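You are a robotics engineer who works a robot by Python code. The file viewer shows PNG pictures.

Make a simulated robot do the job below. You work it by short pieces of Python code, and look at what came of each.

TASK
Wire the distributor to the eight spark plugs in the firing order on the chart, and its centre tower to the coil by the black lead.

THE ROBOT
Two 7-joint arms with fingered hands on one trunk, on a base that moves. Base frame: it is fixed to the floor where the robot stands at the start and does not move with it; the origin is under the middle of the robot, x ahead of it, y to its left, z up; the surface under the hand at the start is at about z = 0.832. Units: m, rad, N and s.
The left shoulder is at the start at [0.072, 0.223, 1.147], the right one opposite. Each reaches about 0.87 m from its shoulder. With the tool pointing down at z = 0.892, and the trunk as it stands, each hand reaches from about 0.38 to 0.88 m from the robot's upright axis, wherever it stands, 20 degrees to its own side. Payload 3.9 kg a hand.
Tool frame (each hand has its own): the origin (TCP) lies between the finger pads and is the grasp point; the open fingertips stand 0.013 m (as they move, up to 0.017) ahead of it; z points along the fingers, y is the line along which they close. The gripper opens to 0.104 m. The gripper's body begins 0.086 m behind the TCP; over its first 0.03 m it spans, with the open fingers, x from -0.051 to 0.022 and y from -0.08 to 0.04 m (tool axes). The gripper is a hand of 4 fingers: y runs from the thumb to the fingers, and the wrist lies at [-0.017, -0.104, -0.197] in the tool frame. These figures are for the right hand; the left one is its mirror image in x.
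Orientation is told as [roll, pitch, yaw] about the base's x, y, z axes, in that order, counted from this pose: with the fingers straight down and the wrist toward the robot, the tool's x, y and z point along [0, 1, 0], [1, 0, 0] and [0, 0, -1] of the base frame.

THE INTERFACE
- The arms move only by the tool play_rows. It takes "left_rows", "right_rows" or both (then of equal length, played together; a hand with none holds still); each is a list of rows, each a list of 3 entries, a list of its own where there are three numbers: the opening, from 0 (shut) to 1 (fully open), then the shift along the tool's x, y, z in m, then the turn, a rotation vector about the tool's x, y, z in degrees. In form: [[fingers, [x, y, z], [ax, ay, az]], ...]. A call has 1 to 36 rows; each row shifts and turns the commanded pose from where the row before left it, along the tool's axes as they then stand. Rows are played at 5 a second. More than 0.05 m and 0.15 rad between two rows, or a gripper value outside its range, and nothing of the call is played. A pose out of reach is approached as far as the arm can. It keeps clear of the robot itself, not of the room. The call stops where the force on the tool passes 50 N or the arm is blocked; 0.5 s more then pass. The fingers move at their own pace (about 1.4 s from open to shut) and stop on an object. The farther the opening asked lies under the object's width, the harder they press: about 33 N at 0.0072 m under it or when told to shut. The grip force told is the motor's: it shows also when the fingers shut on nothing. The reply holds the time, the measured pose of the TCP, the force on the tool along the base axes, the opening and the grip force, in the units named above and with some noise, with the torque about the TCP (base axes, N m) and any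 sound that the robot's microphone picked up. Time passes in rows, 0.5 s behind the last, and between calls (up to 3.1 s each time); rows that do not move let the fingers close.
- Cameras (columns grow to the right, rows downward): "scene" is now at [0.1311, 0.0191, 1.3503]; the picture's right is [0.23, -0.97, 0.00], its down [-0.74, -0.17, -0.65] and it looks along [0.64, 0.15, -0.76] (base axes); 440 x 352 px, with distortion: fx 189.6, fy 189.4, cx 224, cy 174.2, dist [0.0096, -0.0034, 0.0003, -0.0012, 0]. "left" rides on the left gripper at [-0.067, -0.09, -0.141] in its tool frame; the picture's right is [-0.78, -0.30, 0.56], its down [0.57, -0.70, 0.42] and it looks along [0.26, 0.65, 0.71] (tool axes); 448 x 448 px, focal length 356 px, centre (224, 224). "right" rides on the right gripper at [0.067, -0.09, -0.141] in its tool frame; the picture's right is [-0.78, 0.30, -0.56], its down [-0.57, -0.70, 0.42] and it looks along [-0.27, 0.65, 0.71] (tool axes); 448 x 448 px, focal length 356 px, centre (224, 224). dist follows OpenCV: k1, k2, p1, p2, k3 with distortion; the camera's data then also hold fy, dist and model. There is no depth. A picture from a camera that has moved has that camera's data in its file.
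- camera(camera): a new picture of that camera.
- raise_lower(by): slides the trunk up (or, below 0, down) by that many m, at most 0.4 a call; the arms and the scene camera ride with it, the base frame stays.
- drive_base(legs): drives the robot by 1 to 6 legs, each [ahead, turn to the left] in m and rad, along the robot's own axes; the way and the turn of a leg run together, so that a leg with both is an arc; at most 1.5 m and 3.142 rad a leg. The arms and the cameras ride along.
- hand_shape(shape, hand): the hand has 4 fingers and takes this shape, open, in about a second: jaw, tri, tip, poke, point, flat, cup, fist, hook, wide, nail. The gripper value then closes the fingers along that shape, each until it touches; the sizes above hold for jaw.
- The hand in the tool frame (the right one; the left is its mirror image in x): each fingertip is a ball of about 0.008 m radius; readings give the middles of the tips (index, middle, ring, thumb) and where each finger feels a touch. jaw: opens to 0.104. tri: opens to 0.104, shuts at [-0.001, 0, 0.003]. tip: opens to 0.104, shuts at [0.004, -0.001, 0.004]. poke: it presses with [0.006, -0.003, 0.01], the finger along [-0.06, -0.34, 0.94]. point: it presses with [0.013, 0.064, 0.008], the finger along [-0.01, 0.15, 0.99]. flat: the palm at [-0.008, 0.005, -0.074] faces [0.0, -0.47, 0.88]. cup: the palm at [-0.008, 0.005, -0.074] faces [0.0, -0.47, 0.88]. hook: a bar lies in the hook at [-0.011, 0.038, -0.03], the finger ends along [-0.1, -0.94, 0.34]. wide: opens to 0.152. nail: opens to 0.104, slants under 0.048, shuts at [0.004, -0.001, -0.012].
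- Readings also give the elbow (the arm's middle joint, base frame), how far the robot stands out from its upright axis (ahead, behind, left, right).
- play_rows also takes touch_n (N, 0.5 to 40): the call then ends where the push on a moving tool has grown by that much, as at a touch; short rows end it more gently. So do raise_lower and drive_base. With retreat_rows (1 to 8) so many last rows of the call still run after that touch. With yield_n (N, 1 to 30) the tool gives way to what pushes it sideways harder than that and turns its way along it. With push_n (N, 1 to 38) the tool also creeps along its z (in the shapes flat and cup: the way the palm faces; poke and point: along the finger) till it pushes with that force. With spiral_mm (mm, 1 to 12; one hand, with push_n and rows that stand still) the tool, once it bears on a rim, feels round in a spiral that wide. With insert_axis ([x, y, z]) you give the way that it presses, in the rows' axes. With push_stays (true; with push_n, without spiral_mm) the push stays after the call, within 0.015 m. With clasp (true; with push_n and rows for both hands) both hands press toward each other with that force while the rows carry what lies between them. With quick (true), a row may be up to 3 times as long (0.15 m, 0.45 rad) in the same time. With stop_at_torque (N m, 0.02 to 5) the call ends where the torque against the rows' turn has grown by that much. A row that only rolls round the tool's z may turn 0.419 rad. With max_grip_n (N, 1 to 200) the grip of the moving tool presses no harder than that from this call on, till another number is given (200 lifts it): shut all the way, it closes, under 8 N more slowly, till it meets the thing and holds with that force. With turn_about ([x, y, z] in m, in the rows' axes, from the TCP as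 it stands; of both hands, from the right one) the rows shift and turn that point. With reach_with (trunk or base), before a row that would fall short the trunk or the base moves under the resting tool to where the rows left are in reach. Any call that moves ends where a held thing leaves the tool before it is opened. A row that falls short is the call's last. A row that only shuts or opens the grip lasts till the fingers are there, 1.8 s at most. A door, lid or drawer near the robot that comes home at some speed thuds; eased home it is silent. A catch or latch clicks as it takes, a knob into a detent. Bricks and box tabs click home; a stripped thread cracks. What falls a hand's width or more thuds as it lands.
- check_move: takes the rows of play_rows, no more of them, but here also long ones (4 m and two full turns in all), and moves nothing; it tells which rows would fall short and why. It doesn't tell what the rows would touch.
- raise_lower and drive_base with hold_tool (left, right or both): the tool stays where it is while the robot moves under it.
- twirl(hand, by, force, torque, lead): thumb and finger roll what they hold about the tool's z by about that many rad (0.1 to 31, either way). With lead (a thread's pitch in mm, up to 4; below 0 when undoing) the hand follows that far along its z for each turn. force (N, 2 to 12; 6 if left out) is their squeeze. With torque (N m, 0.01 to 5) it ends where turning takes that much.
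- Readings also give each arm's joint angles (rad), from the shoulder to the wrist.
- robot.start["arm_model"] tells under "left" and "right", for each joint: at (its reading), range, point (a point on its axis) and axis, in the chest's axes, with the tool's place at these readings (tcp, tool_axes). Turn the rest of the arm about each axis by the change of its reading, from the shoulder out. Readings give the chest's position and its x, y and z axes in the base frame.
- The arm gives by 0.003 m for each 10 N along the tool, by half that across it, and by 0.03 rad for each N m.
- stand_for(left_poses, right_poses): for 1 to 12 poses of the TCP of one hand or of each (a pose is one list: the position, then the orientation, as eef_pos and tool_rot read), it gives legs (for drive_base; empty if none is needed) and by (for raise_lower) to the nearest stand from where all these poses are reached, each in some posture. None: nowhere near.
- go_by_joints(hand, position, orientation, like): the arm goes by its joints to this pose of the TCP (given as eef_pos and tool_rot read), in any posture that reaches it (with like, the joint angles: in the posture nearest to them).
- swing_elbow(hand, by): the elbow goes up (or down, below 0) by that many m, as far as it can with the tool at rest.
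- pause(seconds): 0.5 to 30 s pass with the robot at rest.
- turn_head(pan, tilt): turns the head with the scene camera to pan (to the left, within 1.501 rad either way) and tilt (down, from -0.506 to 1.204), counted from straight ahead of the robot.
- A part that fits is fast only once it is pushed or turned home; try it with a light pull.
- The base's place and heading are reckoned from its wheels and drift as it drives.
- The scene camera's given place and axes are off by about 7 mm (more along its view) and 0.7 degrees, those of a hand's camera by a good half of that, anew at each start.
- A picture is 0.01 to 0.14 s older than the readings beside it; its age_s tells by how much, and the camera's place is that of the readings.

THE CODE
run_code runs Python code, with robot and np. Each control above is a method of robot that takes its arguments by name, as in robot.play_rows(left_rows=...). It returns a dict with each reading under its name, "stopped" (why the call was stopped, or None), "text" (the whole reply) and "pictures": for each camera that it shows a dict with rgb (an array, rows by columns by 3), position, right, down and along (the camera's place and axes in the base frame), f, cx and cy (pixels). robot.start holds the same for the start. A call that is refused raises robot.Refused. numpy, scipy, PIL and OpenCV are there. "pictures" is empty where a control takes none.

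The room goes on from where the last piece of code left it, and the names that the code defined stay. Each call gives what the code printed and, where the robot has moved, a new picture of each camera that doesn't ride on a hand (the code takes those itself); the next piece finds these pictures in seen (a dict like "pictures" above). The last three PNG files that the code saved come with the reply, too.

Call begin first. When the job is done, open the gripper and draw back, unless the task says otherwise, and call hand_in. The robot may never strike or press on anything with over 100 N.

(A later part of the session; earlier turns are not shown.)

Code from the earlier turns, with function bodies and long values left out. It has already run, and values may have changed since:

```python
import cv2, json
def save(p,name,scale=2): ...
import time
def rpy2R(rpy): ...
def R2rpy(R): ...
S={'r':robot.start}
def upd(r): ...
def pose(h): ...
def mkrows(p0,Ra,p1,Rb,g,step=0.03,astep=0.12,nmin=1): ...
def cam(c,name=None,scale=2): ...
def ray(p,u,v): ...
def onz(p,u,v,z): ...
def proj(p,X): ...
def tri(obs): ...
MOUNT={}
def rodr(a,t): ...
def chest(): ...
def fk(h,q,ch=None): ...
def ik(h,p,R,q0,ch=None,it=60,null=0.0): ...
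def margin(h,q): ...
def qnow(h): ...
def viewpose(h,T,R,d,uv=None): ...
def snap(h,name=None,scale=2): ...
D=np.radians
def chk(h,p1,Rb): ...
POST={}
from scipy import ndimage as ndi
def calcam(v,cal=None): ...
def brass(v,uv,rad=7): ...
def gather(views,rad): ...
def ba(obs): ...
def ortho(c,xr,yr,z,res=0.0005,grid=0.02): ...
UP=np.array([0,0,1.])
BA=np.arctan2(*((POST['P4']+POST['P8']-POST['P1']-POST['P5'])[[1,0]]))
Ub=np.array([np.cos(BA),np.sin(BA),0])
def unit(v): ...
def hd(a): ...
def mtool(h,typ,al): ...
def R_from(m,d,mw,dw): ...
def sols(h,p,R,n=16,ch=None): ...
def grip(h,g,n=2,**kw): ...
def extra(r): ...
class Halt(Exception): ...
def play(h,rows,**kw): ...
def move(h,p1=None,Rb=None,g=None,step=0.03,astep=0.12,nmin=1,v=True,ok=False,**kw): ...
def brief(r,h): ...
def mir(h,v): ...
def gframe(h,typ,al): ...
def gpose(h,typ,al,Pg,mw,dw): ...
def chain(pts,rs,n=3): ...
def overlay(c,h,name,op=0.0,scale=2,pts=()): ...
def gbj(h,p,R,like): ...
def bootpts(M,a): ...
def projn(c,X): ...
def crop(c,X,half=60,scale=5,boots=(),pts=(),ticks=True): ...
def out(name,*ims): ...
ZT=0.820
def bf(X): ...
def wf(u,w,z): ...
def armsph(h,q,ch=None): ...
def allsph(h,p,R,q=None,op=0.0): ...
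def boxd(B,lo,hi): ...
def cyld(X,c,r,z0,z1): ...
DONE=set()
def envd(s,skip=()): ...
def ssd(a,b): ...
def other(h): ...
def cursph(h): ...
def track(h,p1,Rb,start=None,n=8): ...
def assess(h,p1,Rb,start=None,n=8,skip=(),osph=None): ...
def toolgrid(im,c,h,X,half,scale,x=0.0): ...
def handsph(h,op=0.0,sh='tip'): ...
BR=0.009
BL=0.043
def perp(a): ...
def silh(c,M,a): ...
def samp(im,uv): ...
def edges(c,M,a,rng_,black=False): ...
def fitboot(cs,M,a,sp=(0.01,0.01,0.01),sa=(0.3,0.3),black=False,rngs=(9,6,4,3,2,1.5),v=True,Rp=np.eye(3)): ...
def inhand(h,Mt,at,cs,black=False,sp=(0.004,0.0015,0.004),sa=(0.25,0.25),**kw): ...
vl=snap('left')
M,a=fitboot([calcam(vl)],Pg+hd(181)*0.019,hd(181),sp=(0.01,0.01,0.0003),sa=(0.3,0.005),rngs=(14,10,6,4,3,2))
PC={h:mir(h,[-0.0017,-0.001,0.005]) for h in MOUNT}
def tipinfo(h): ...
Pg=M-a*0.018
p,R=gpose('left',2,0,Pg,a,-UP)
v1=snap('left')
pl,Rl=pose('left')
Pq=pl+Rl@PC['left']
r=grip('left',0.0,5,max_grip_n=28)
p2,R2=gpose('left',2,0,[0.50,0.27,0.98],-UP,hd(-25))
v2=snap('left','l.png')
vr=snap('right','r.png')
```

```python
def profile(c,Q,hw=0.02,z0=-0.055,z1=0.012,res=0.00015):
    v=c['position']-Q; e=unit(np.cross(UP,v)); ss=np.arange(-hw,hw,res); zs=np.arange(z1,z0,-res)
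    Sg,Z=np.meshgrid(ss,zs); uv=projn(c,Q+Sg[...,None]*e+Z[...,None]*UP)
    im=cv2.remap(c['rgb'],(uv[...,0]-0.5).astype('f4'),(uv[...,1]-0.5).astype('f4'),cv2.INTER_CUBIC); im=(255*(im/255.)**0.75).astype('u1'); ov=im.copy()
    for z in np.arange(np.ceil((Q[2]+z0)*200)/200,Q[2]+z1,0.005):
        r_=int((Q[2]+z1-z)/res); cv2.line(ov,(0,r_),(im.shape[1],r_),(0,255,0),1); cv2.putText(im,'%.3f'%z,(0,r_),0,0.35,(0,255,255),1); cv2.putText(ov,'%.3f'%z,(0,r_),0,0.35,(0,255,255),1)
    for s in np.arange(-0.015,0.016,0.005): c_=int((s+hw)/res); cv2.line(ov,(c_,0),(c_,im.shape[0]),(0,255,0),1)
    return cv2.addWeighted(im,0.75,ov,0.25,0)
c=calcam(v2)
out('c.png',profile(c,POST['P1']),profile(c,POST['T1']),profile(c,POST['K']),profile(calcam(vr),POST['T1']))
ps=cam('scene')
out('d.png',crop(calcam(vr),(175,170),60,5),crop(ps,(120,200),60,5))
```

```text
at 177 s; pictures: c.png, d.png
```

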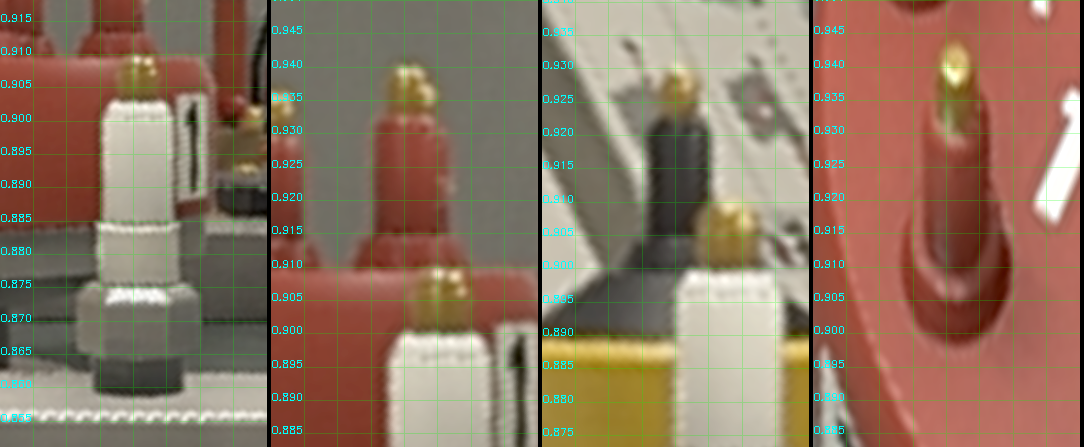

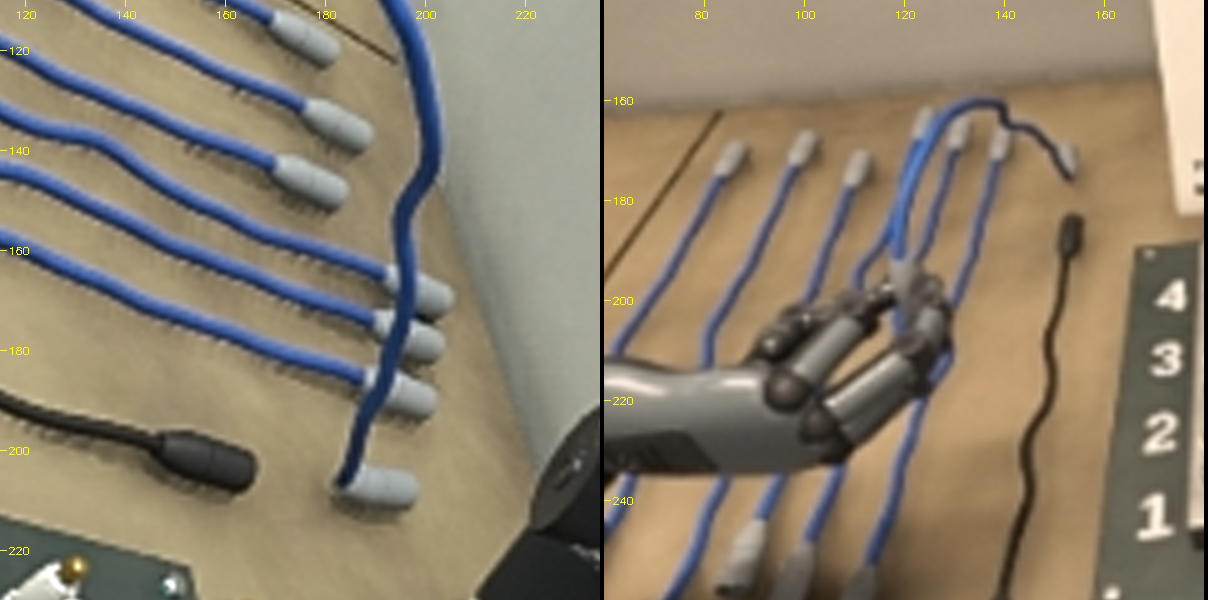

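```python
def handsph(h,op=0.0):
    s=chain([(0.008,0.0135+op,0.005),(0.009,0.024+op,-0.011),(0.01,0.033+op*.7,-0.035),(0.011,0.025,-0.078)],[0.0075,0.0085,0.0100,0.013])
    s+=chain([(0,-0.016-op,0.0045),(0,-0.025-op,-0.0165),(0,-0.036-op*.7,-0.05),(0,-0.045,-0.10)],[0.0085,0.0095,0.013,0.022])
    s+=chain([(-0.011,0.012+op,0.005),(-0.011,0.027+op,-0.007),(-0.011,0.039+op*.7,-0.035),(-0.011,0.024,-0.08)],[0.0075,0.0085,0.0100,0.013])
    s+=chain([(-0.03,-0.006,-0.054),(-0.032,-0.003,-0.035),(-0.035,0.026,-0.036),(-0.036,0.02,-0.082)],[0.008,0.009,0.0105,0.013])
    for x in (-0.031,0.002):
        s+=chain([(x,0.012,-0.1),(x*.6-0.007,-0.055,-0.14)],[0.02,0.024],4)
    s+=chain([(-0.017,-0.07,-0.15),(-0.017,-0.104,-0.197)],[0.033,0.047],2)
    s+=chain([(0.01,-0.09,-0.165),(0.07,-0.1,-0.152)],[0.012,0.022],3)
    s=np.array(s); s[:,:3]=mir(h,s[:,:3]); return s
TOP={k:{'T':0.941,'C':0.948,'K':0.931,'P':0.910}[k[0]] for k in POST}
def envd(s,skip=(),done=None):
    done=DONE if done is None else done
    X=s[:,:3];B=bf(X);o={}
    o['table']=boxd(B,(-0.17,-2,0.76),(0.46,2,ZT)); o['board']=boxd(B,(-0.125,-0.225,0.8),(0.185,0.225,0.833))
    o['wall']=0.445-B[:,0]; o['monitor']=boxd(B,(0.36,-0.5,1.26),(0.5,0.35,1.8))
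    t=np.clip(B[:,2],0.82,1.115); du=(0.20+(t-0.82)*0.3)-B[:,0]
    o['chart']=boxd(np.stack([-du*0.95,B[:,1],B[:,2]],1),(0,-0.22,0.8),(0.12,0.22,1.115))
    o['chart2']=boxd(B,(0.24,-0.75,0.8),(0.45,-0.29,1.07))
    o['kit']=boxd(B,(-0.12,-0.7,0.8),(0.16,-0.33,0.87)); o['kitL']=boxd(B,(-0.15,0.66,0.8),(0.45,1.3,0.87)); o['kitL2']=boxd(B,(0.15,0.80,0.8),(0.45,1.3,0.98))
    for sgn in (1,-1): o['bar%d'%sgn]=boxd(B,(-0.082,sgn*0.15-0.017,0.8),(0.152,sgn*0.15+0.017,0.860))
    o['cap']=cyld(X,POST['C'],0.066,0.8,0.910); o['coil']=cyld(X,POST['K'],0.026,0.8,0.892)
    for k,Q in POST.items():
        if k in skip: continue
        t=TOP[k]; o[k]=np.minimum(np.minimum(cyld(X,Q,0.0053,0.83,t-0.0075),cyld(X,Q,0.003,0.83,t)),cyld(X,Q,0.009,0.83,t-(0.035 if k[0]=='P' else 0.027)))
        if k in done: o[k]=np.minimum(cyld(X,Q,0.009,0.83,t+0.009),cyld(X,Q,0.005,t,t+0.045))
    r={k:(v-s[:,3]).min() for k,v in o.items()}; k=min(r,key=r.get); return r[k],k
SG=0.018
def seatpose(h,typ,al,k,az,dz=0.0,sg=SG):
    Q=POST[k].copy(); Q[2]=TOP[k]-0.0245+sg+dz; return gpose(h,typ,al,Q,-UP,hd(az+np.degrees(BA)))
def scan(h,typ,al,k,done=(),dz=0.0,thr=0.0):
    o=[]
    for az in range(-150,151,5):
        p,R=seatpose(h,typ,al,k,az,dz); d,w=envd(allsph(h,p,R),(k,),done)
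        if d>thr:o.append('%d:%d'%(az,round(d*1000)))
    return ' '.join(o)
for typ,al in ((2,0),(1,0)):
  for h in ('left','right'):
    print('==',h,typ,al)
    for k in ['T1','T2','T3','T4','T5','C','K','P1','P2','P3','P4']:
        if h=='right' and k[0]=='P': continue
        print(k,scan(h,typ,al,k))
```

```text
== left 2 0
T1 -60:1 -55:3 -50:5 -45:6 -40:6 -35:6 -30:6 -25:6 -20:6 -15:5 -10:5 -5:5 0:4 5:1
T2 -95:3 -90:6 -85:2 -80:1 -75:1 -70:2 -65:2 -60:5 -55:3 -50:1 -45:1 -40:1
T3 -95:1 -90:1 -85:2
T4 
T5 120:1 125:3 130:5 135:6 140:5 145:1
C 
K 
P1 -10:3 -5:13 0:21 5:25 10:26 15:26 20:26 25:26 30:26 35:26 40:26 45:26 50:25 55:25 60:19 65:13 70:5
P2 
P3 
P4 
== right 2 0
T1 -50:2 -45:4 -40:5 -35:5 -30:5 -25:5 -20:6 -15:6 -10:6 -5:6 0:6 5:5 10:3 15:1
T2 -95:1 -90:1 -85:5 -80:5 -75:2 -70:2 -65:1 -60:2 -55:6 -50:6 -45:6 -40:5 -35:3 -30:1
T3 -140:1 -135:1 -130:3 -125:4 -120:2 -115:2 -110:2 -105:1 -100:3 -95:6 -90:4 -85:3 -80:1 -75:1
T4 -145:1 -140:5 -135:6 -130:5 -125:3 -120:1
T5 
C 
K 
== left 1 0
T1 -45:2 -40:4 -35:7 -30:7 -25:7 -20:7 -15:7 -10:7 -5:7 0:6 5:5 10:3 15:1
T2 -50:2 -45:6 -40:5 -35:3 -30:1
T3 -135:1
T4 
T5 
C 
K 
P1 -120:0 -115:3 -110:5 -105:8 -100:11 -95:13 -90:15 -85:17 -80:16 -75:16 -70:15 -65:13 -60:12 -55:10 -50:9 -45:7 -40:7 -35:6 -30:6 -25:6 -20:6 -15:6 -10:6 -5:7 0:7 5:9 10:9 15:8 20:7 25:7 30:7 35:6 40:6 45:6 50:3
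P2 -120:0 -115:3 -110:5 -105:8 -100:10 -95:13 -90:15 -85:17 -80:16 -75:16 -70:14 -65:12 -60:8 -55:3
P3 -120:0 -115:3 -110:5 -105:8 -100:10 -95:13 -90:15 -85:17 -80:16 -75:15 -70:14 -65:12 -60:8 -55:3
P4 -125:1 -120:7 -115:7 -110:9 -105:10 -100:11 -95:13 -90:15 -85:17 -80:16 -75:15 -70:14 -65:12 -60:8 -55:3
== right 1 0
T1 -55:4 -50:6 -45:7 -40:7 -35:7 -30:7 -25:7 -20:7 -15:7 -10:6 -5:4 0:1
T2 -50:2 -45:1
T3 
T4 
T5 
C 
K
at 177 s; pictures: none, as the robot has not moved
```

```python
def scan(h,typ,al,k,done=(),dz=0.0,thr=0.002,sg=SG):
    o=[];cur=[]
    for az in range(-150,156,5):
        p,R=seatpose(h,typ,al,k,az,dz,sg); d,w=envd(allsph(h,p,R),(k,),done)
        if d>thr and az<155: cur.append((az,d))
        elif cur:
            b=max(cur,key=lambda t:t[1]); o.append('[%d..%d %d@%d]'%(cur[0][0],cur[-1][0],round(b[1]*1000),b[0])); cur=[]
    return ' '.join(o)
for typ,al in ((2,15),(2,20),(2,30),(1,20),(1,30),(1,40)):
    h='left'; print('==',h,typ,al)
    for k in ['T3','T4','T5','T6','C','K','P3','P4']:
        print(' ',k,scan(h,typ,al,k))
```

```text
== left 2 15
  T3 [-115..-90 8@-115]
  T4 
  T5 [125..150 8@140]
  T6 [-5..-5 2@-5] [80..135 8@100]
  C [-90..-90 2@-90] [-45..-45 2@-45] [0..0 3@0] [45..45 2@45] [90..90 2@90] [135..135 2@135]
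  K [-75..-40 16@-70] [55..65 16@65] [90..130 16@105]
  P3 [-115..-60 24@-95] [-10..-5 2@-10] [10..15 4@10]
  P4 [-110..-60 25@-100] [-10..-5 2@-10] [10..15 4@10] [135..135 4@135]
== left 2 20
  T3 [-120..-90 8@-120]
  T4 
  T5 [40..45 2@45] [120..150 8@140]
  T6 [-5..0 2@0] [80..135 8@100]
  C [-135..-130 3@-135] [-90..-85 3@-90] [-45..-40 3@-45] [0..5 3@0] [45..50 4@45] [90..95 4@90] [135..140 3@135]
  K [-75..-40 16@-70] [55..65 16@60] [90..130 16@105]
  P3 [-115..-60 24@-95] [-15..20 12@10]
  P4 [-110..-60 25@-100] [-15..20 12@10] [110..120 3@110] [130..135 8@135]
== left 2 30
  T3 [-140..-90 9@-125] [-20..-20 3@-20] [0..0 2@0] [130..150 8@140]
  T4 [-65..-65 3@-65] [85..115 8@95]
  T5 [-110..-110 3@-110] [-90..-90 2@-90] [40..65 8@50] [120..150 9@145]
  T6 [-5..25 8@5] [75..135 9@100]
  C [-140..-130 6@-135] [-95..-85 6@-90] [-50..-40 6@-45] [-5..5 6@0] [40..50 6@45] [85..95 6@90] [130..140 6@135]
  K [-80..15 17@-75] [45..140 17@60]
  P3 [-110..-55 23@-95] [-20..55 22@5] [125..125 4@125]
  P4 [-105..-55 23@-95] [-20..20 22@5] [35..50 6@50] [110..140 20@115]
== left 1 20
  T3 [-135..-75 8@-120]
  T4 [-150..-120 8@-150]
  T5 
  T6 [90..115 8@105]
  C 
  K [-120..-55 16@-110] [50..75 16@60]
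  P3 [-115..-50 23@-85] [-25..-20 3@-25]
  P4 [-130..-50 27@-100] [-20..-20 2@-20]
== left 1 30
  T3 [-135..-75 9@-120] [-30..-20 5@-25]
  T4 [-150..-120 9@-150] [-75..-65 5@-70]
  T5 [-120..-110 5@-115]
  T6 [30..30 2@30] [90..125 9@105]
  C 
  K [-125..-35 17@-115] [40..75 17@60]
  P3 [-120..-20 24@-80] [100..100 3@100]
  P4 [-135..-20 28@-115] [60..65 6@65]
== left 1 40
  T3 [-135..-70 9@-110] [-45..-15 8@-25] [25..30 2@30]
  T4 [-150..-115 9@-150] [-90..-60 8@-70] [-15..-15 2@-15] [110..120 4@120]
  T5 [-135..-105 8@-120] [-60..-60 2@-60] [65..75 4@75]
  T6 [-150..-150 2@-150] [-105..-105 2@-105] [20..30 5@30] [90..150 9@110]
  C 
  K [-135..-5 18@-120] [10..15 6@15] [30..80 18@55]
  P3 [-135..-20 24@-80] [45..50 3@45] [85..105 15@100]
  P4 [-145..-20 29@-120] [45..80 14@75]
at 177 s; pictures: none, as the robot has not moved
```

```python
def assess(h,p1,Rb,start=None,n=8,skip=(),osph=None):
    tr=track(h,p1,Rb,start,n); os_=cursph(other(h)) if osph is None else osph
    ss=[allsph(h,a,b,q,0.002) for a,b,q,e in tr]
    ev=min(envd(s,skip) for s in ss)
    return dict(err=round(max(t[3] for t in tr),4),mg=round(min(margin(h,t[2]) for t in tr),2),env=(round(ev[0],3),ev[1]),oth=round(min(ssd(s,os_) for s in ss),3),q=tr[-1][2].round(2))
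for az in (0,10,20,30):
    p,R=seatpose('left',2,0,'P1',az,dz=0.09); A=assess('left',p,R); 
    p3,R3=seatpose('left',2,0,'P1',az,dz=0.0); B=assess('left',p3,R3,start=(p,R,A['q']),skip=('P1',)); print(az,A,B)
    print(chk('left',p,R)[:300])
```

```text
0 {'err': 0.079, 'mg': 0.04, 'env': (0.061, 'P1'), 'oth': 0.154, 'q': array([ 0.04,  1.17, -0.6 ,  2.47,  2.27,  0.49, -2.96])} {'err': 0.0727, 'mg': 0.04, 'env': (0.021, 'table'), 'oth': 0.16, 'q': array([-0.06,  1.12, -0.76,  2.47,  2.05,  0.58, -2.96])}
left hand would fall short: row 3, 4, 5 (row 3: joint 4, 7 at its end (1 is at the shoulder); short by 0.01 m and 0.035 rad; another posture of the arm reaches the last pose; with reach_with the robot looks for a place from which the rows are in reach)
left fingertips at the last pose, as now bent (
10 {'err': 0.088, 'mg': 0.04, 'env': (0.06, 'P1'), 'oth': 0.147, 'q': array([ 1.89,  0.64, -2.32,  2.47,  2.82,  1.9 , -2.26])} {'err': 0.0465, 'mg': 0.04, 'env': (0.026, 'bar1'), 'oth': 0.154, 'q': array([ 1.66,  0.71, -2.31,  2.47,  2.65,  1.86, -2.38])}
left hand would fall short: row 3, 4, 5, 6 (row 3: joint 4, 7 at its end (1 is at the shoulder); short by 0.005 m and 0.017 rad; another posture of the arm reaches the last pose; with reach_with the robot looks for a place from which the rows are in reach)
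left fingertips at the last pose, as now be
20 {'err': 0.0803, 'mg': 0.04, 'env': (0.06, 'P1'), 'oth': 0.141, 'q': array([ 1.58,  0.8 , -1.94,  2.47,  2.82,  1.93, -2.65])} {'err': 0.0378, 'mg': 0.04, 'env': (0.026, 'bar1'), 'oth': 0.147, 'q': array([ 1.3 ,  0.88, -1.96,  2.47,  2.57,  1.82, -2.71])}
left hand would fall short: row 3, 4, 5, 6, 7 (row 3: joint 4 at its end (1 is at the shoulder); short by 0.006 m and 0.035 rad; another posture of the arm reaches the last pose; with reach_with the robot looks for a place from which the rows are in reach)
left fingertips at the last pose, as now be
30 {'err': 0.0671, 'mg': 0.04, 'env': (0.059, 'P1'), 'oth': 0.13, 'q': array([ 1.3 ,  0.85, -1.61,  2.47,  2.82,  1.97, -2.93])} {'err': 0.0222, 'mg': 0.04, 'env': (0.026, 'bar1'), 'oth': 0.137, 'q': array([ 1.  ,  0.86, -1.66,  2.42,  2.5 ,  1.86, -2.95])}
left hand would fall short: row 4, 5, 6, 7, 8 (row 4: joint 4, 7 at its end (1 is at the shoulder); short by 0.021 m and 0.14 rad; another posture of the arm reaches the last pose; with reach_with the robot looks for a place from which the rows are in reach)
left fingertips at the last pose, as now
at 177 s; pictures: scene
```

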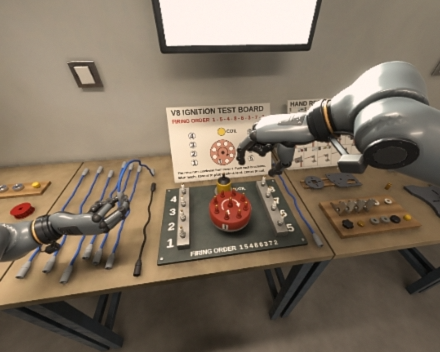

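```python
def st(h): return (*pose(h),qnow(h))
def chainassess(h,wps,start=None,osph=None,skip=(),v=True):
    s=start or st(h); o=[]
    for p,R in wps:
        A=assess(h,p,R,start=s,osph=osph,skip=skip); s=(p,R,A['q']); o.append(A)
        if v: print('   ',np.round(p,3),A)
    return o,s
w1=gpose('left',2,0,[0.56,0.29,1.05],hd(188),-UP)
for az in (-20,-45,-70):
    print(az); w2=gpose('left',2,0,[0.56,0.26,1.38],UP,hd(az)); chainassess('left',[w1,w2])
for az in (90,120,150,180):
    print('R',az); chainassess('right',[gpose('right',1,60,[0.56,0.24,0.97],-UP,hd(az))],osph=allsph('left',*w2))
```

```text
-20
    [0.558 0.289 1.055] {'err': 0.0, 'mg': 0.27, 'env': (0.101, 'table'), 'oth': 0.288, 'q': array([ 0.84,  1.25, -0.35,  1.65,  1.97, -1.61, -0.82])}
    [0.556 0.263 1.382] {'err': 0.0, 'mg': 0.12, 'env': (0.178, 'chart'), 'oth': 0.299, 'q': array([ 0.82,  1.16, -0.16,  2.34,  0.3 , -1.6 ,  2.55])}
-45
    [0.558 0.289 1.055] {'err': 0.0, 'mg': 0.27, 'env': (0.101, 'table'), 'oth': 0.288, 'q': array([ 0.84,  1.25, -0.35,  1.65,  1.97, -1.61, -0.82])}
    [0.557 0.264 1.382] {'err': 0.0001, 'mg': 0.23, 'env': (0.176, 'chart'), 'oth': 0.299, 'q': array([ 0.16,  1.59,  0.4 ,  2.28,  0.82, -0.78,  2.57])}
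-70
    [0.558 0.289 1.055] {'err': 0.0, 'mg': 0.27, 'env': (0.101, 'table'), 'oth': 0.288, 'q': array([ 0.84,  1.25, -0.35,  1.65,  1.97, -1.61, -0.82])}
    [0.559 0.265 1.382] {'err': 0.0, 'mg': 0.41, 'env': (0.173, 'chart'), 'oth': 0.298, 'q': array([ 0.26,  1.52,  0.42,  2.05,  1.74, -0.6 ,  1.69])}
R 90
    [0.561 0.239 0.975] {'err': 0.0, 'mg': 0.07, 'env': (0.088, 'P3'), 'oth': 0.205, 'q': array([ 1.2 ,  0.23, -1.14,  1.61,  0.54, -1.24,  1.76])}
R 120
    [0.561 0.24  0.975] {'err': 0.0, 'mg': 0.11, 'env': (0.09, 'P2'), 'oth': 0.217, 'q': array([ 1.26,  0.31, -1.08,  1.52,  1.04, -0.93,  1.07])}
R 150
    [0.561 0.24  0.975] {'err': 0.0, 'mg': 0.14, 'env': (0.09, 'P2'), 'oth': 0.227, 'q': array([ 1.38,  0.16, -0.95,  1.07,  1.66, -1.07,  0.14])}
R 180
    [0.561 0.241 0.975] {'err': 0.0391, 'mg': 0.04, 'env': (0.075, 'chart'), 'oth': 0.226, 'q': array([ 1.73, -0.26, -0.53,  0.07,  1.64, -1.52, -0.74])}
at 177 s; pictures: none, as the robot has not moved
```

```python
move('right',[0.47,-0.15,1.08],rpy2R(D((0,0,50))))
move('left',*gpose('left',2,0,[0.58,0.29,1.03],hd(188),-UP),astep=0.08)
upd(robot.raise_lower(by=0.10)); brief(S['r'],'left'); tipinfo('left')
w2=gpose('left',2,0,[0.62,0.29,1.27],UP,hd(-75)); w3=gpose('left',2,0,[0.56,0.26,1.42],UP,hd(-70))
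o,_=chainassess('left',[w2,w3]); print(chk('left',*w2)[:100])
move('left',*w2,step=0.012,astep=0.06); move('left',*w3,step=0.01); tipinfo('left')
upd(robot.turn_head(pan=0.2,tilt=0.6))
ps=cam('scene','s.png',2); vr=snap('right','r.png')
```

```text
R p [0.4717, -0.1506, 1.08] rot [0.002, 0.0, 0.873] F [-0.4, -0.1, -0.4] w 0.0502 0.1 q [0.87, 1.53, -0.44, 2.36, 1.75, -1.15, 0.24] 
L p [0.5767, 0.2897, 1.0355] rot [0.004, -0.005, -1.433] F [-0.3, 0.2, -0.1] w 0.0087 28.1 q [0.86, 1.17, -0.38, 1.57, 1.91, -1.61, -0.87] 
L p [0.5781, 0.2898, 1.134] rot [0.0, 0.002, -1.432] F [0.9, 0.6, -0.3] w 0.0086 27.6 q [0.87, 1.18, -0.39, 1.57, 1.92, -1.61, -0.86] 
  tips [-0.0074, 0.0112, 0.003] [0.0111, 0.0122, 0.0038] [0.0008, -0.0146, 0.0035] touch [[-0.0077, 0.0078, 0.0035], [0.0112, 0.0066, 0.0049], None, [0.0004, -0.0103, 0.0023]] w 0.0086 27.6
    [0.62  0.295 1.272] {'err': 0.0, 'mg': 0.42, 'env': (0.166, 'chart'), 'oth': 0.368, 'q': array([ 0.19,  1.09,  0.22,  1.92,  1.87, -0.62,  1.02])}
    [0.559 0.265 1.422] {'err': 0.0, 'mg': 0.35, 'env': (0.193, 'monitor'), 'oth': 0.392, 'q': array([ 0.23,  1.26,  0.41,  2.16,  1.54, -0.69,  1.67])}
every row is in reach
left fingertips at the last pose, as now bent (base frame): [[0.631, 0.296, 1.
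L p [0.6184, 0.2945, 1.2719] rot [-1.574, -0.001, 0.264] F [1.2, -1.3, -0.9] w 0.0086 28.3 q [0.16, 1.43, 0.08, 1.86, 2.42, -0.41, 0.7] 
L p [0.562, 0.2648, 1.4235] rot [-1.566, 0.003, 0.347] F [-0.2, -0.1, -1.2] w 0.0086 27.7 q [-0.47, 1.73, 0.89, 2.08, 2.08, -0.29, 1.44] 
  tips [-0.0074, 0.0112, 0.003] [0.0109, 0.0103, 0.0041] [0.0008, -0.0146, 0.0035] touch [[-0.0079, 0.008, 0.0031], [0.0111, 0.006, 0.005], None, [0.0001, -0.0101, 0.0027]] w 0.0086 27.7
at 199 s; pictures: scene, s.png, r.png
```

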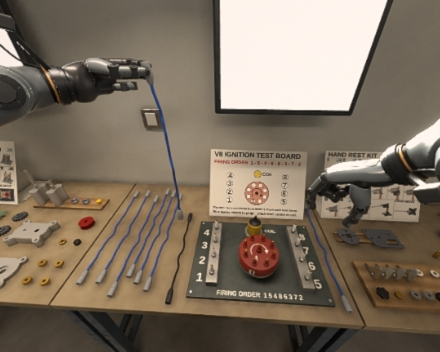

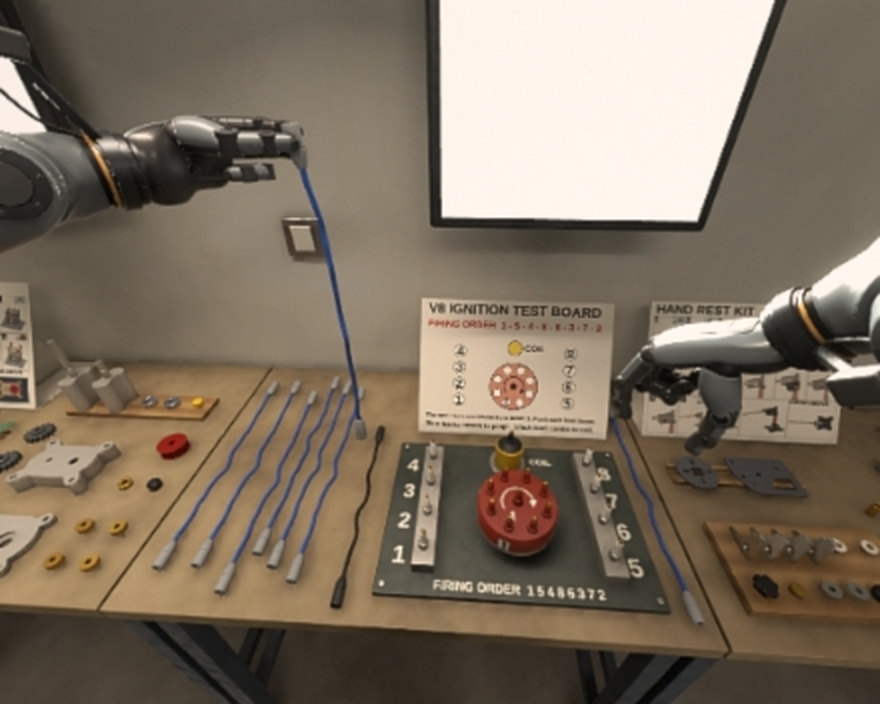

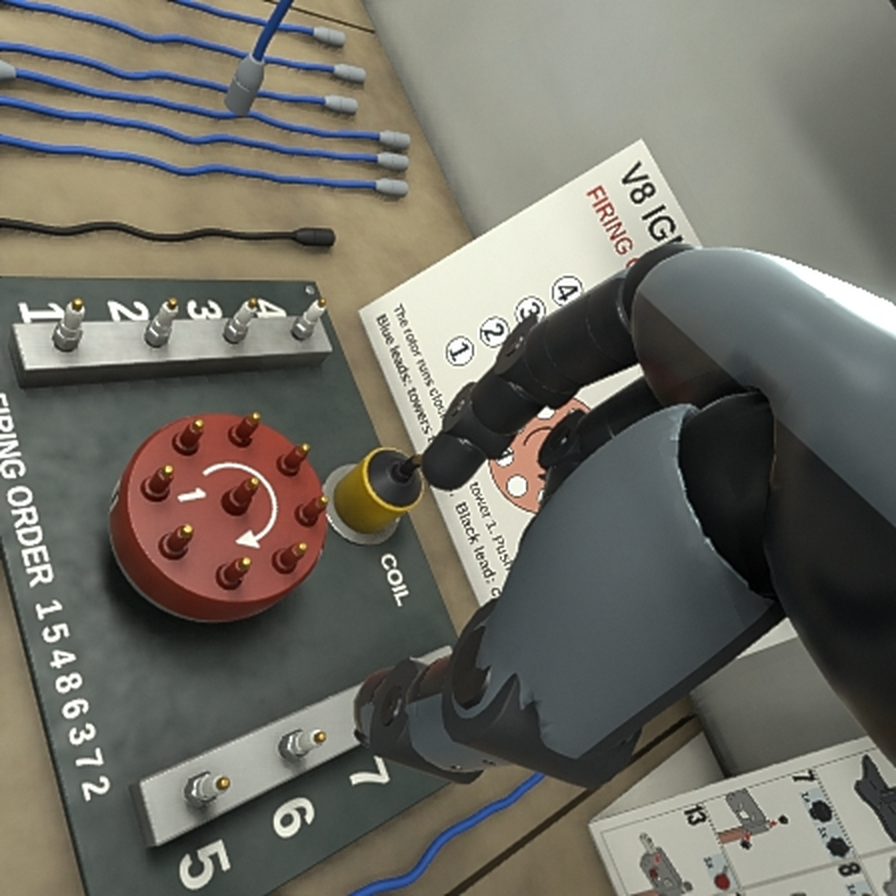

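```python
upd(robot.hand_shape(shape='tri',hand='right')); grip('right',0.42,2)
w4=gpose('left',2,0,[0.52,0.10,1.45],UP,hd(-70)); chainassess('left',[w4])
move('left',*w4,step=0.008)
Fg=np.array([0.52,0.10,1.035])
pg,Rg=gpose('right',1,60,Fg,-UP,hd(110)); pre=pg-Rg[:,2]*0.04-hd(110)*0.05
chainassess('right',[(pre,Rg),(pg,Rg)])
move('right',pre,Rg); upd(robot.pause(seconds=3))
vs=[]
for i in range(4):
    vs.append(snap('right')); upd(robot.pause(seconds=0.5))
ps=cam('scene')
out('c.png',*[crop(calcam(v),Fg,70,2,[(Fg-UP*0.02,-UP)]) for v in vs]); out('d.png',crop(ps,Fg,50,5,[(Fg-UP*0.02,-UP)]),cv2.resize(vs[-1]['rgb'],None,fx=1.5,fy=1.5))
```

```text
[0.519 0.105 1.452] {'err': 0.0002, 'mg': 0.11, 'env': (0.257, 'monitor'), 'oth': 0.262, 'q': array([ 0.63,  1.56, -0.12,  2.4 ,  0.86, -0.57,  2.6 ])}
L p [0.5179, 0.1053, 1.452] rot [-1.575, -0.003, 0.349] F [-0.1, -0.5, -0.2] w 0.0084 28.1 q [0.63, 1.83, -0.24, 2.39, 0.61, -0.34, 2.98] 
    [0.545 0.034 1.075] {'err': 0.0, 'mg': 0.17, 'env': (0.118, 'T3'), 'oth': 0.208, 'q': array([ 0.92,  0.9 , -0.91,  2.09,  1.03, -0.98,  1.15])}
    [0.521 0.099 1.04 ] {'err': 0.0, 'mg': 0.43, 'env': (0.107, 'T3'), 'oth': 0.206, 'q': array([ 0.92,  0.71, -1.03,  2.05,  0.79, -1.  ,  1.29])}
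R p [0.5457, 0.0345, 1.0754] rot [0.528, -0.003, 0.343] F [-0.1, 0.0, 0.1] w 0.0427 0.1 q [0.91, 0.89, -0.89, 2.09, 1.01, -0.99, 1.15]
at 215 s; pictures: scene, c.png, d.png
```

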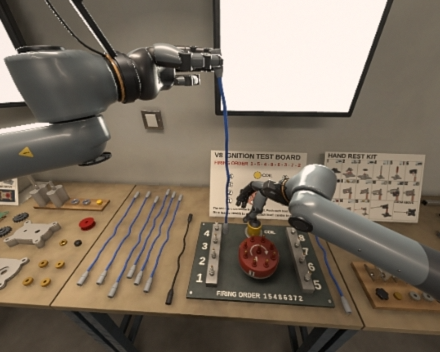

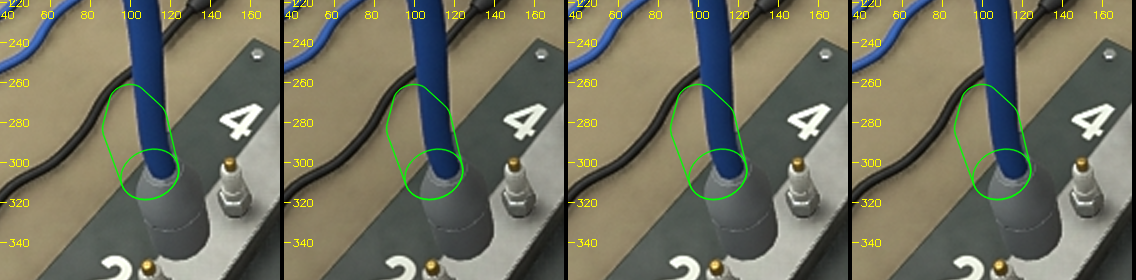

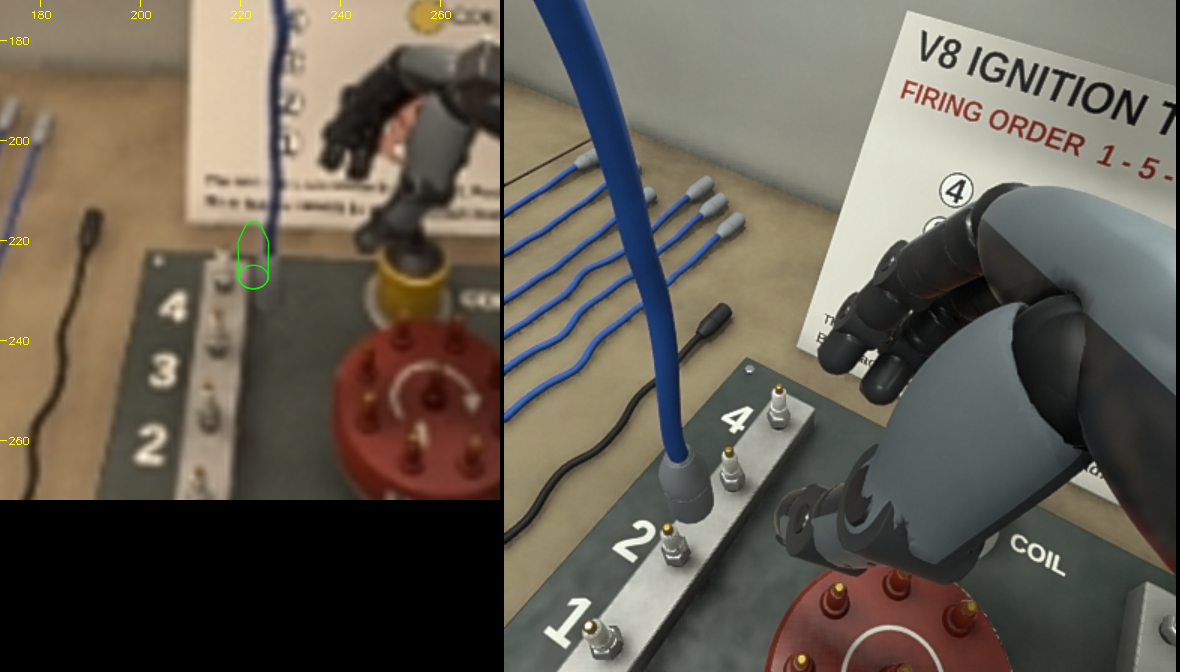

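```python
def searchboot(cs,M,a,half=(0.03,0.03,0.03),step=0.0015,black=False,cable=True):
    g=np.stack(np.meshgrid(*[np.arange(-h_,h_+1e-9,step) if h_>0 else np.zeros(1) for h_ in half],indexing='ij'),-1).reshape(-1,3)
    def score(g):
        tot=np.zeros(len(g))
        for c in cs:
            im=ndi.gaussian_filter(c['rgb'].astype(float),(0.8,0.8,0)); L=im.mean(-1); ch=(im[...,0]-im[...,2])/(im[...,0]+im[...,2]+20); gr=(im[...,1]-(im[...,0]+im[...,2])/2)/(L*2+20)
            grey=np.exp(-(ch/0.07)**2-(gr/0.025)**2)*((L<75) if black else ((L>60)&(L<225))); blue=grey if black else np.clip(-ch/0.25,0,1)
            f=np.stack([np.log(L+15)*0.6,2.2*ch,4*gr],-1); gx,gy=np.gradient(f,axis=1),np.gradient(f,axis=0)
            X,N=silh(c,M,a); n=projn(c,X+N*1e-3)-projn(c,X); n/=np.linalg.norm(n,axis=1)[:,None]
            def look(A,Xs):
                uv=projn(c,Xs[None]+g[:,None]); iu=np.clip(uv[...,0].astype(int),0,A.shape[1]-1); iv=np.clip(uv[...,1].astype(int),0,A.shape[0]-1); return A[iv,iu]
            E=np.linalg.norm(look(gx,X[::2])*n[None,::2,0,None]+look(gy,X[::2])*n[None,::2,1,None],axis=-1)
            e2=unit(np.cross(a,c['position']-M)); Xi=np.array([M-a*s+e2*r_ for s in (0.004,0.014,0.027) for r_ in (-0.006,0,0.006)]+[M-a*0.036])
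            tot+=np.minimum(E/0.06,1).mean(1)*1.5+look(grey,Xi).mean(1)
            if cable: tot+=look(blue,np.array([M-a*s for s in (0.049,0.053,0.058)])).mean(1)*0.7
        return tot
    sc=np.concatenate([score(x) for x in np.array_split(g,max(1,len(g)//40000+1))]); i=sc.argmax()
    print('  search',g[i],round(sc[i]/len(cs),2)); return M+g[i]
pre2=pre+np.array([-0.05,-0.03,-0.03]); print(assess('right',pre2,Rg))
move('right',pre2,Rg); upd(robot.pause(seconds=0.6)); vb=snap('right')
cs=[calcam(vs[-1]),calcam(vb)]
t0=time.time(); M=searchboot(cs,Fg-UP*0.03,-UP); print(time.time()-t0)
M,a=fitboot(cs,M,-UP,sa=(0.05,0.05),rngs=(4,3,2,1.5))
out('c.png',*[crop(c,M+UP*0.02,50,5,[(M,a)]) for c in cs])
```

```text
{'err': 0.0, 'mg': 0.24, 'env': (0.086, 'C'), 'oth': 0.215, 'q': array([ 0.73,  1.01, -0.87,  2.27,  0.93, -0.95,  1.17])}
R p [0.4945, 0.0024, 1.045] rot [0.519, 0.001, 0.348] F [0.5, -0.8, -0.8] w 0.0427 0.0 q [0.74, 1.03, -0.88, 2.28, 0.93, -0.95, 1.18] 
  search [-0.006  -0.0195  0.003 ] 2.61
3.121264696121216
fit M [0.5108 0.0752 1.0038] a [ 0.0038  0.002  -1.    ] n [4, 10] rms 0.75 sd [0.0008 0.001  0.0012 0.0399 0.0307]
at 217 s; pictures: scene, c.png
```

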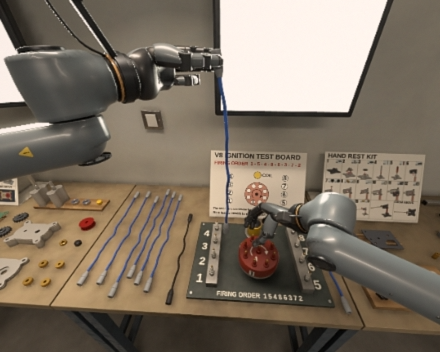

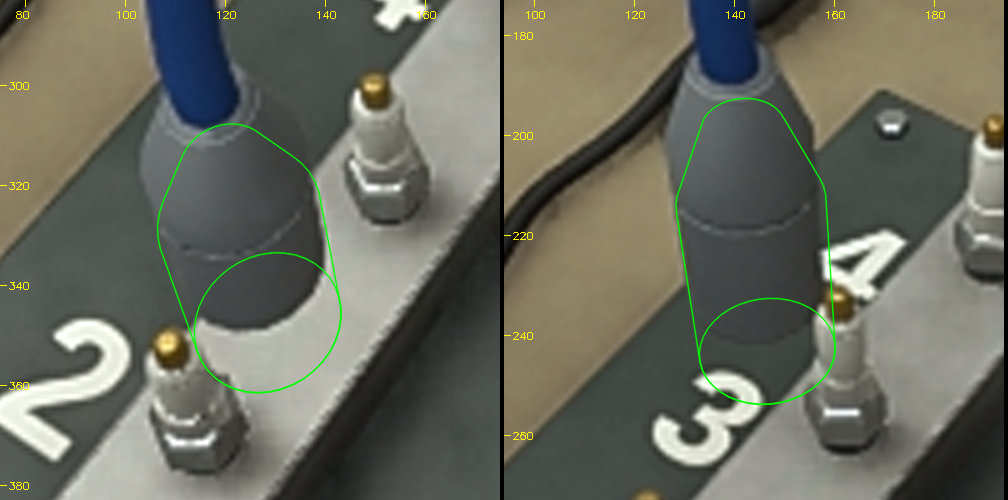

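```python
Bk,res=tri([(cs[0],116.5,302.5),(cs[1],138.5,186.5)]); print(Bk,res)
LMIN=[48]
def edges(c,M,a,rng_,black=False):
    X,N=silh(c,M,a); uv=projn(c,X); n=projn(c,X+N*1e-3)-uv
    n/=np.linalg.norm(n,axis=1)[:,None]
    ax=projn(c,X+a*1e-3)-uv; ax/=np.linalg.norm(ax,axis=1)[:,None]
    side=np.abs(N@a)<0.05; nn=np.stack([-ax[:,1],ax[:,0]],1); nn*=np.sign((nn*n).sum(1))[:,None]; n[side]=nn[side]
    ts=np.arange(-rng_,rng_+.01,0.25); im=c['rgb'].astype(float); Q=uv[:,None]+ts[None,:,None]*n[:,None]
    I1=samp(im,Q-0.8*n[:,None]);I2=samp(im,Q+0.8*n[:,None]);I0=samp(im,Q-2.2*n[:,None]);I3=samp(im,Q+2.2*n[:,None])
    f=lambda I:np.stack([np.log(I.mean(-1)+15)*0.6,2.2*(I[...,0]-I[...,2])/(I[...,0]+I[...,2]+20),4*(I[...,1]-(I[...,0]+I[...,2])/2)/(I.sum(-1)/1.5+20)],-1)
    g=np.linalg.norm(f(I1)-f(I2),axis=-1); F0=f(I0); L=I0.mean(-1)
    ok=(np.abs(F0[...,1])<(0.22 if black else 0.17))&(np.abs(F0[...,2])<0.12)&((L<85) if black else (L>LMIN[0]))
    g=g*ok*np.minimum(np.linalg.norm(f(I0)-f(I3),axis=-1)/0.12,1)*np.exp(-0.5*(ts/(rng_*1.2))**2)
    k=g.argmax(1); w=g[np.arange(len(k)),k]; good=(w>0.06)&(k>0)&(k<len(ts)-1)&(uv.min(1)>3)&(uv.max(1)<445)
    return good,uv+ts[k][:,None]*n,n
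def silh(c,M,a):
    v=c['position']-M; vp=v-a*(v@a); dist=np.linalg.norm(vp); e1=vp/dist; e2=np.cross(a,e1); ph=np.arccos(min(BR/dist,1)); X=[];N=[]
    for sg in (1,-1):
        n=np.cos(ph)*e1+sg*np.sin(ph)*e2
        for s in np.linspace(0.002,0.028,12): X.append(M-a*s+BR*n);N.append(n)
        k=np.clip(0.32*(v@a+0.036)/dist,-0.95,0.95); n=k*e1+sg*np.sqrt(1-k*k)*e2
        for s in (0.034,0.037,0.040): X.append(M-a*s+(BR-(s-0.030)/0.013*0.0042)*n);N.append(unit(n-a*0.32))
    front=(v@a)>0
    for t in np.linspace(-1.15,1.15,12):
        n=(-1 if front else 1)*np.cos(t)*e1+np.sin(t)*e2; X.append(M+(BR-0.0004)*n); N.append(a*np.cos(t)/max(0.3,np.sqrt(1-(unit(v)@a)**2))+np.sin(t)*e2*abs(unit(v)@a))
    return np.array(X),np.array(N)
M0=Fg-UP*0.03+np.array([-0.006,-0.0195,0.003]); print(M0)
M,a=fitboot(cs,Bk-UP*BL,-UP,sa=(0.05,0.05),rngs=(4,3,2,1.5))
M_,a_=fitboot(cs,M0,-UP,sa=(0.05,0.05),rngs=(6,4,3,2,1.5))
out('c.png',*[crop(c,M+UP*0.02,50,5,[(M,a)]) for c in cs])
```

```text
[0.5139 0.0807 1.0505] [array([-0., -0.]), array([0., 0.])]
[0.514  0.0805 1.008 ]
fit M [0.5136 0.0797 1.0096] a [ 0.0071  0.0046 -1.    ] n [34, 40] rms 0.57 sd [0.0002 0.0002 0.0004 0.0079 0.0066]
fit M [0.5136 0.0796 1.0097] a [ 0.0086  0.005  -1.    ] n [34, 40] rms 0.58 sd [0.0002 0.0002 0.0004 0.0079 0.0065]
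at 217 s; pictures: c.png
```

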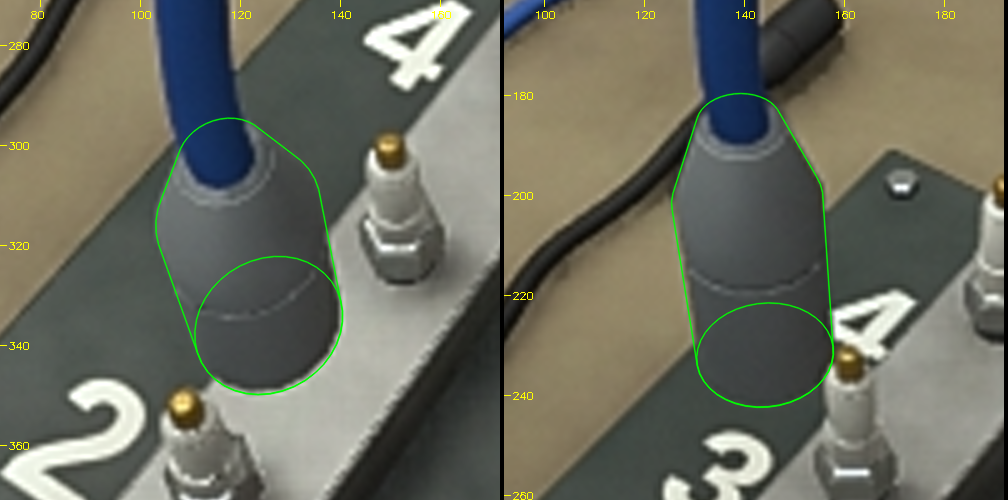

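```python
AL=68
Fg=M-a*0.021
pg,Rg=gpose('right',1,AL,Fg,a,hd(110)); 
pre=pg-Rg[:,2]*0.02-hd(110)*0.03
chainassess('right',[(pre,Rg),(pg,Rg)])
move('right',pre,Rg,g=0.38); move('right',pg,Rg,step=0.006); upd(robot.pause(seconds=1)); move('right',pg,Rg)
v1=snap('right'); tipinfo('right')
M1,a1=fitboot([calcam(v1)],M,a,sp=(0.004,0.004,0.0005),sa=(0.03,0.03),rngs=(6,4,3,2,1.5))
pr_,Rr=pose('right'); tips=[pr_+Rr@t for t in np.array(S['r']['right_fingertips'])[[0,1,3]]]
out('c.png',crop(calcam(v1),Fg,70,4,[(M,a)],tips),crop(calcam(v1),Fg,70,4,[(M1,a1)],tips))
```

```text
[0.527 0.044 1.054] {'err': 0.0, 'mg': 0.25, 'env': (0.088, 'C'), 'oth': 0.214, 'q': array([ 0.93,  0.84, -0.98,  2.13,  0.85, -1.1 ,  1.2 ])}
    [0.514 0.08  1.036] {'err': 0.0, 'mg': 0.39, 'env': (0.095, 'T3'), 'oth': 0.214, 'q': array([ 0.95,  0.75, -1.06,  2.1 ,  0.75, -1.1 ,  1.29])}
R p [0.5274, 0.0444, 1.0545] rot [0.386, -0.014, 0.352] F [0.3, 0.8, -0.5] w 0.0393 0.1 q [0.94, 0.85, -0.98, 2.14, 0.85, -1.09, 1.21] 
R p [0.5137, 0.079, 1.0365] rot [0.387, -0.004, 0.351] F [0.8, 0.0, -0.4] w 0.0393 0.1 q [0.94, 0.74, -1.05, 2.1, 0.75, -1.12, 1.28] 
R p [0.5156, 0.0799, 1.0366] rot [0.385, -0.01, 0.345] F [-0.1, 0.6, 0.2] w 0.0393 0.1 q [0.94, 0.74, -1.05, 2.1, 0.74, -1.12, 1.29] 
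  tips [0.0088, 0.0282, 0.0039] [-0.0116, 0.0278, 0.0041] [-0.0001, -0.0285, 0.003] touch None w 0.0393 0.1
fit M [0.5117 0.0797 1.01  ] a [ 0.0117 -0.0103 -0.9999] n [35] rms 0.63 sd [0.0003 0.0001 0.0005 0.0061 0.0095]
at 223 s; pictures: scene, c.png
```

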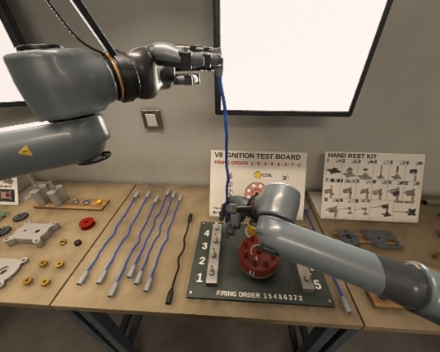

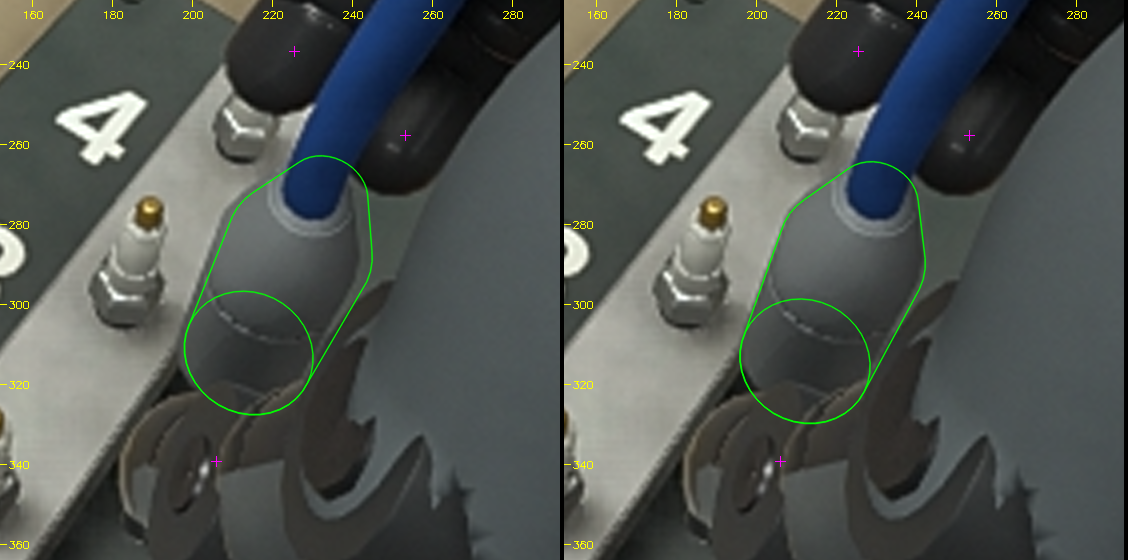

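```python
grip('right',0.0,3,max_grip_n=12); tipinfo('right'); v1=snap('right')
grip('right',0.0,4,max_grip_n=28); tipinfo('right'); upd(robot.pause(seconds=2)); tipinfo('right'); v2=snap('right')
m,d=gframe('right',1,AL); Mt,at=PC['right']+m*0.021,m
Mt1,at1,M1,a1=inhand('right',Mt,at,[calcam(v1)],sp=(0.002,0.002,0.002),sa=(0.15,0.15),rngs=(5,4,3,2,1.5))
Mt2,at2,M2,a2=inhand('right',Mt,at,[calcam(v2)],sp=(0.002,0.002,0.002),sa=(0.15,0.15),rngs=(5,4,3,2,1.5))
out('c.png',crop(calcam(v1),Fg,56,5,[(M1,a1)]),crop(calcam(v2),Fg,56,5,[(M2,a2)]))
```

```text
tips [0.0074, 0.0132, 0.0041] [-0.0106, 0.0118, 0.0041] [-0.0001, -0.0134, 0.003] touch [[0.0049, 0.0084, 0.0024], [-0.0071, 0.0078, 0.0066], None, [0.0002, -0.0082, 0.0031]] w 0.0101 12.1
  tips [0.0074, 0.0132, 0.0041] [-0.0106, 0.0118, 0.0041] [-0.0005, -0.0117, 0.002] touch [[0.0053, 0.0089, 0.0028], [-0.0069, 0.0097, 0.0084], None, [0.0, -0.0068, 0.0014]] w 0.0079 27.9
  tips [0.0074, 0.0132, 0.0041] [-0.0106, 0.0118, 0.0041] [-0.0006, -0.0132, 0.0018] touch [[0.0054, 0.0081, 0.0028], [-0.007, 0.0091, 0.0087], None, [0.0002, -0.0068, 0.0033]] w 0.0075 27.7
  inhand M [-0.0094 -0.0036  0.0256] a [-0.4003 -0.0786  0.913 ] alpha 66.3 s 0.0221 off [ 0.0011 -0.0009  0.0004]
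  inhand M [-0.0086 -0.0043  0.0247] a [-0.381  -0.1101  0.918 ] alpha 67.5 s 0.0211 off [ 0.0011 -0.0009  0.0003]
at 228 s; pictures: scene, c.png
```

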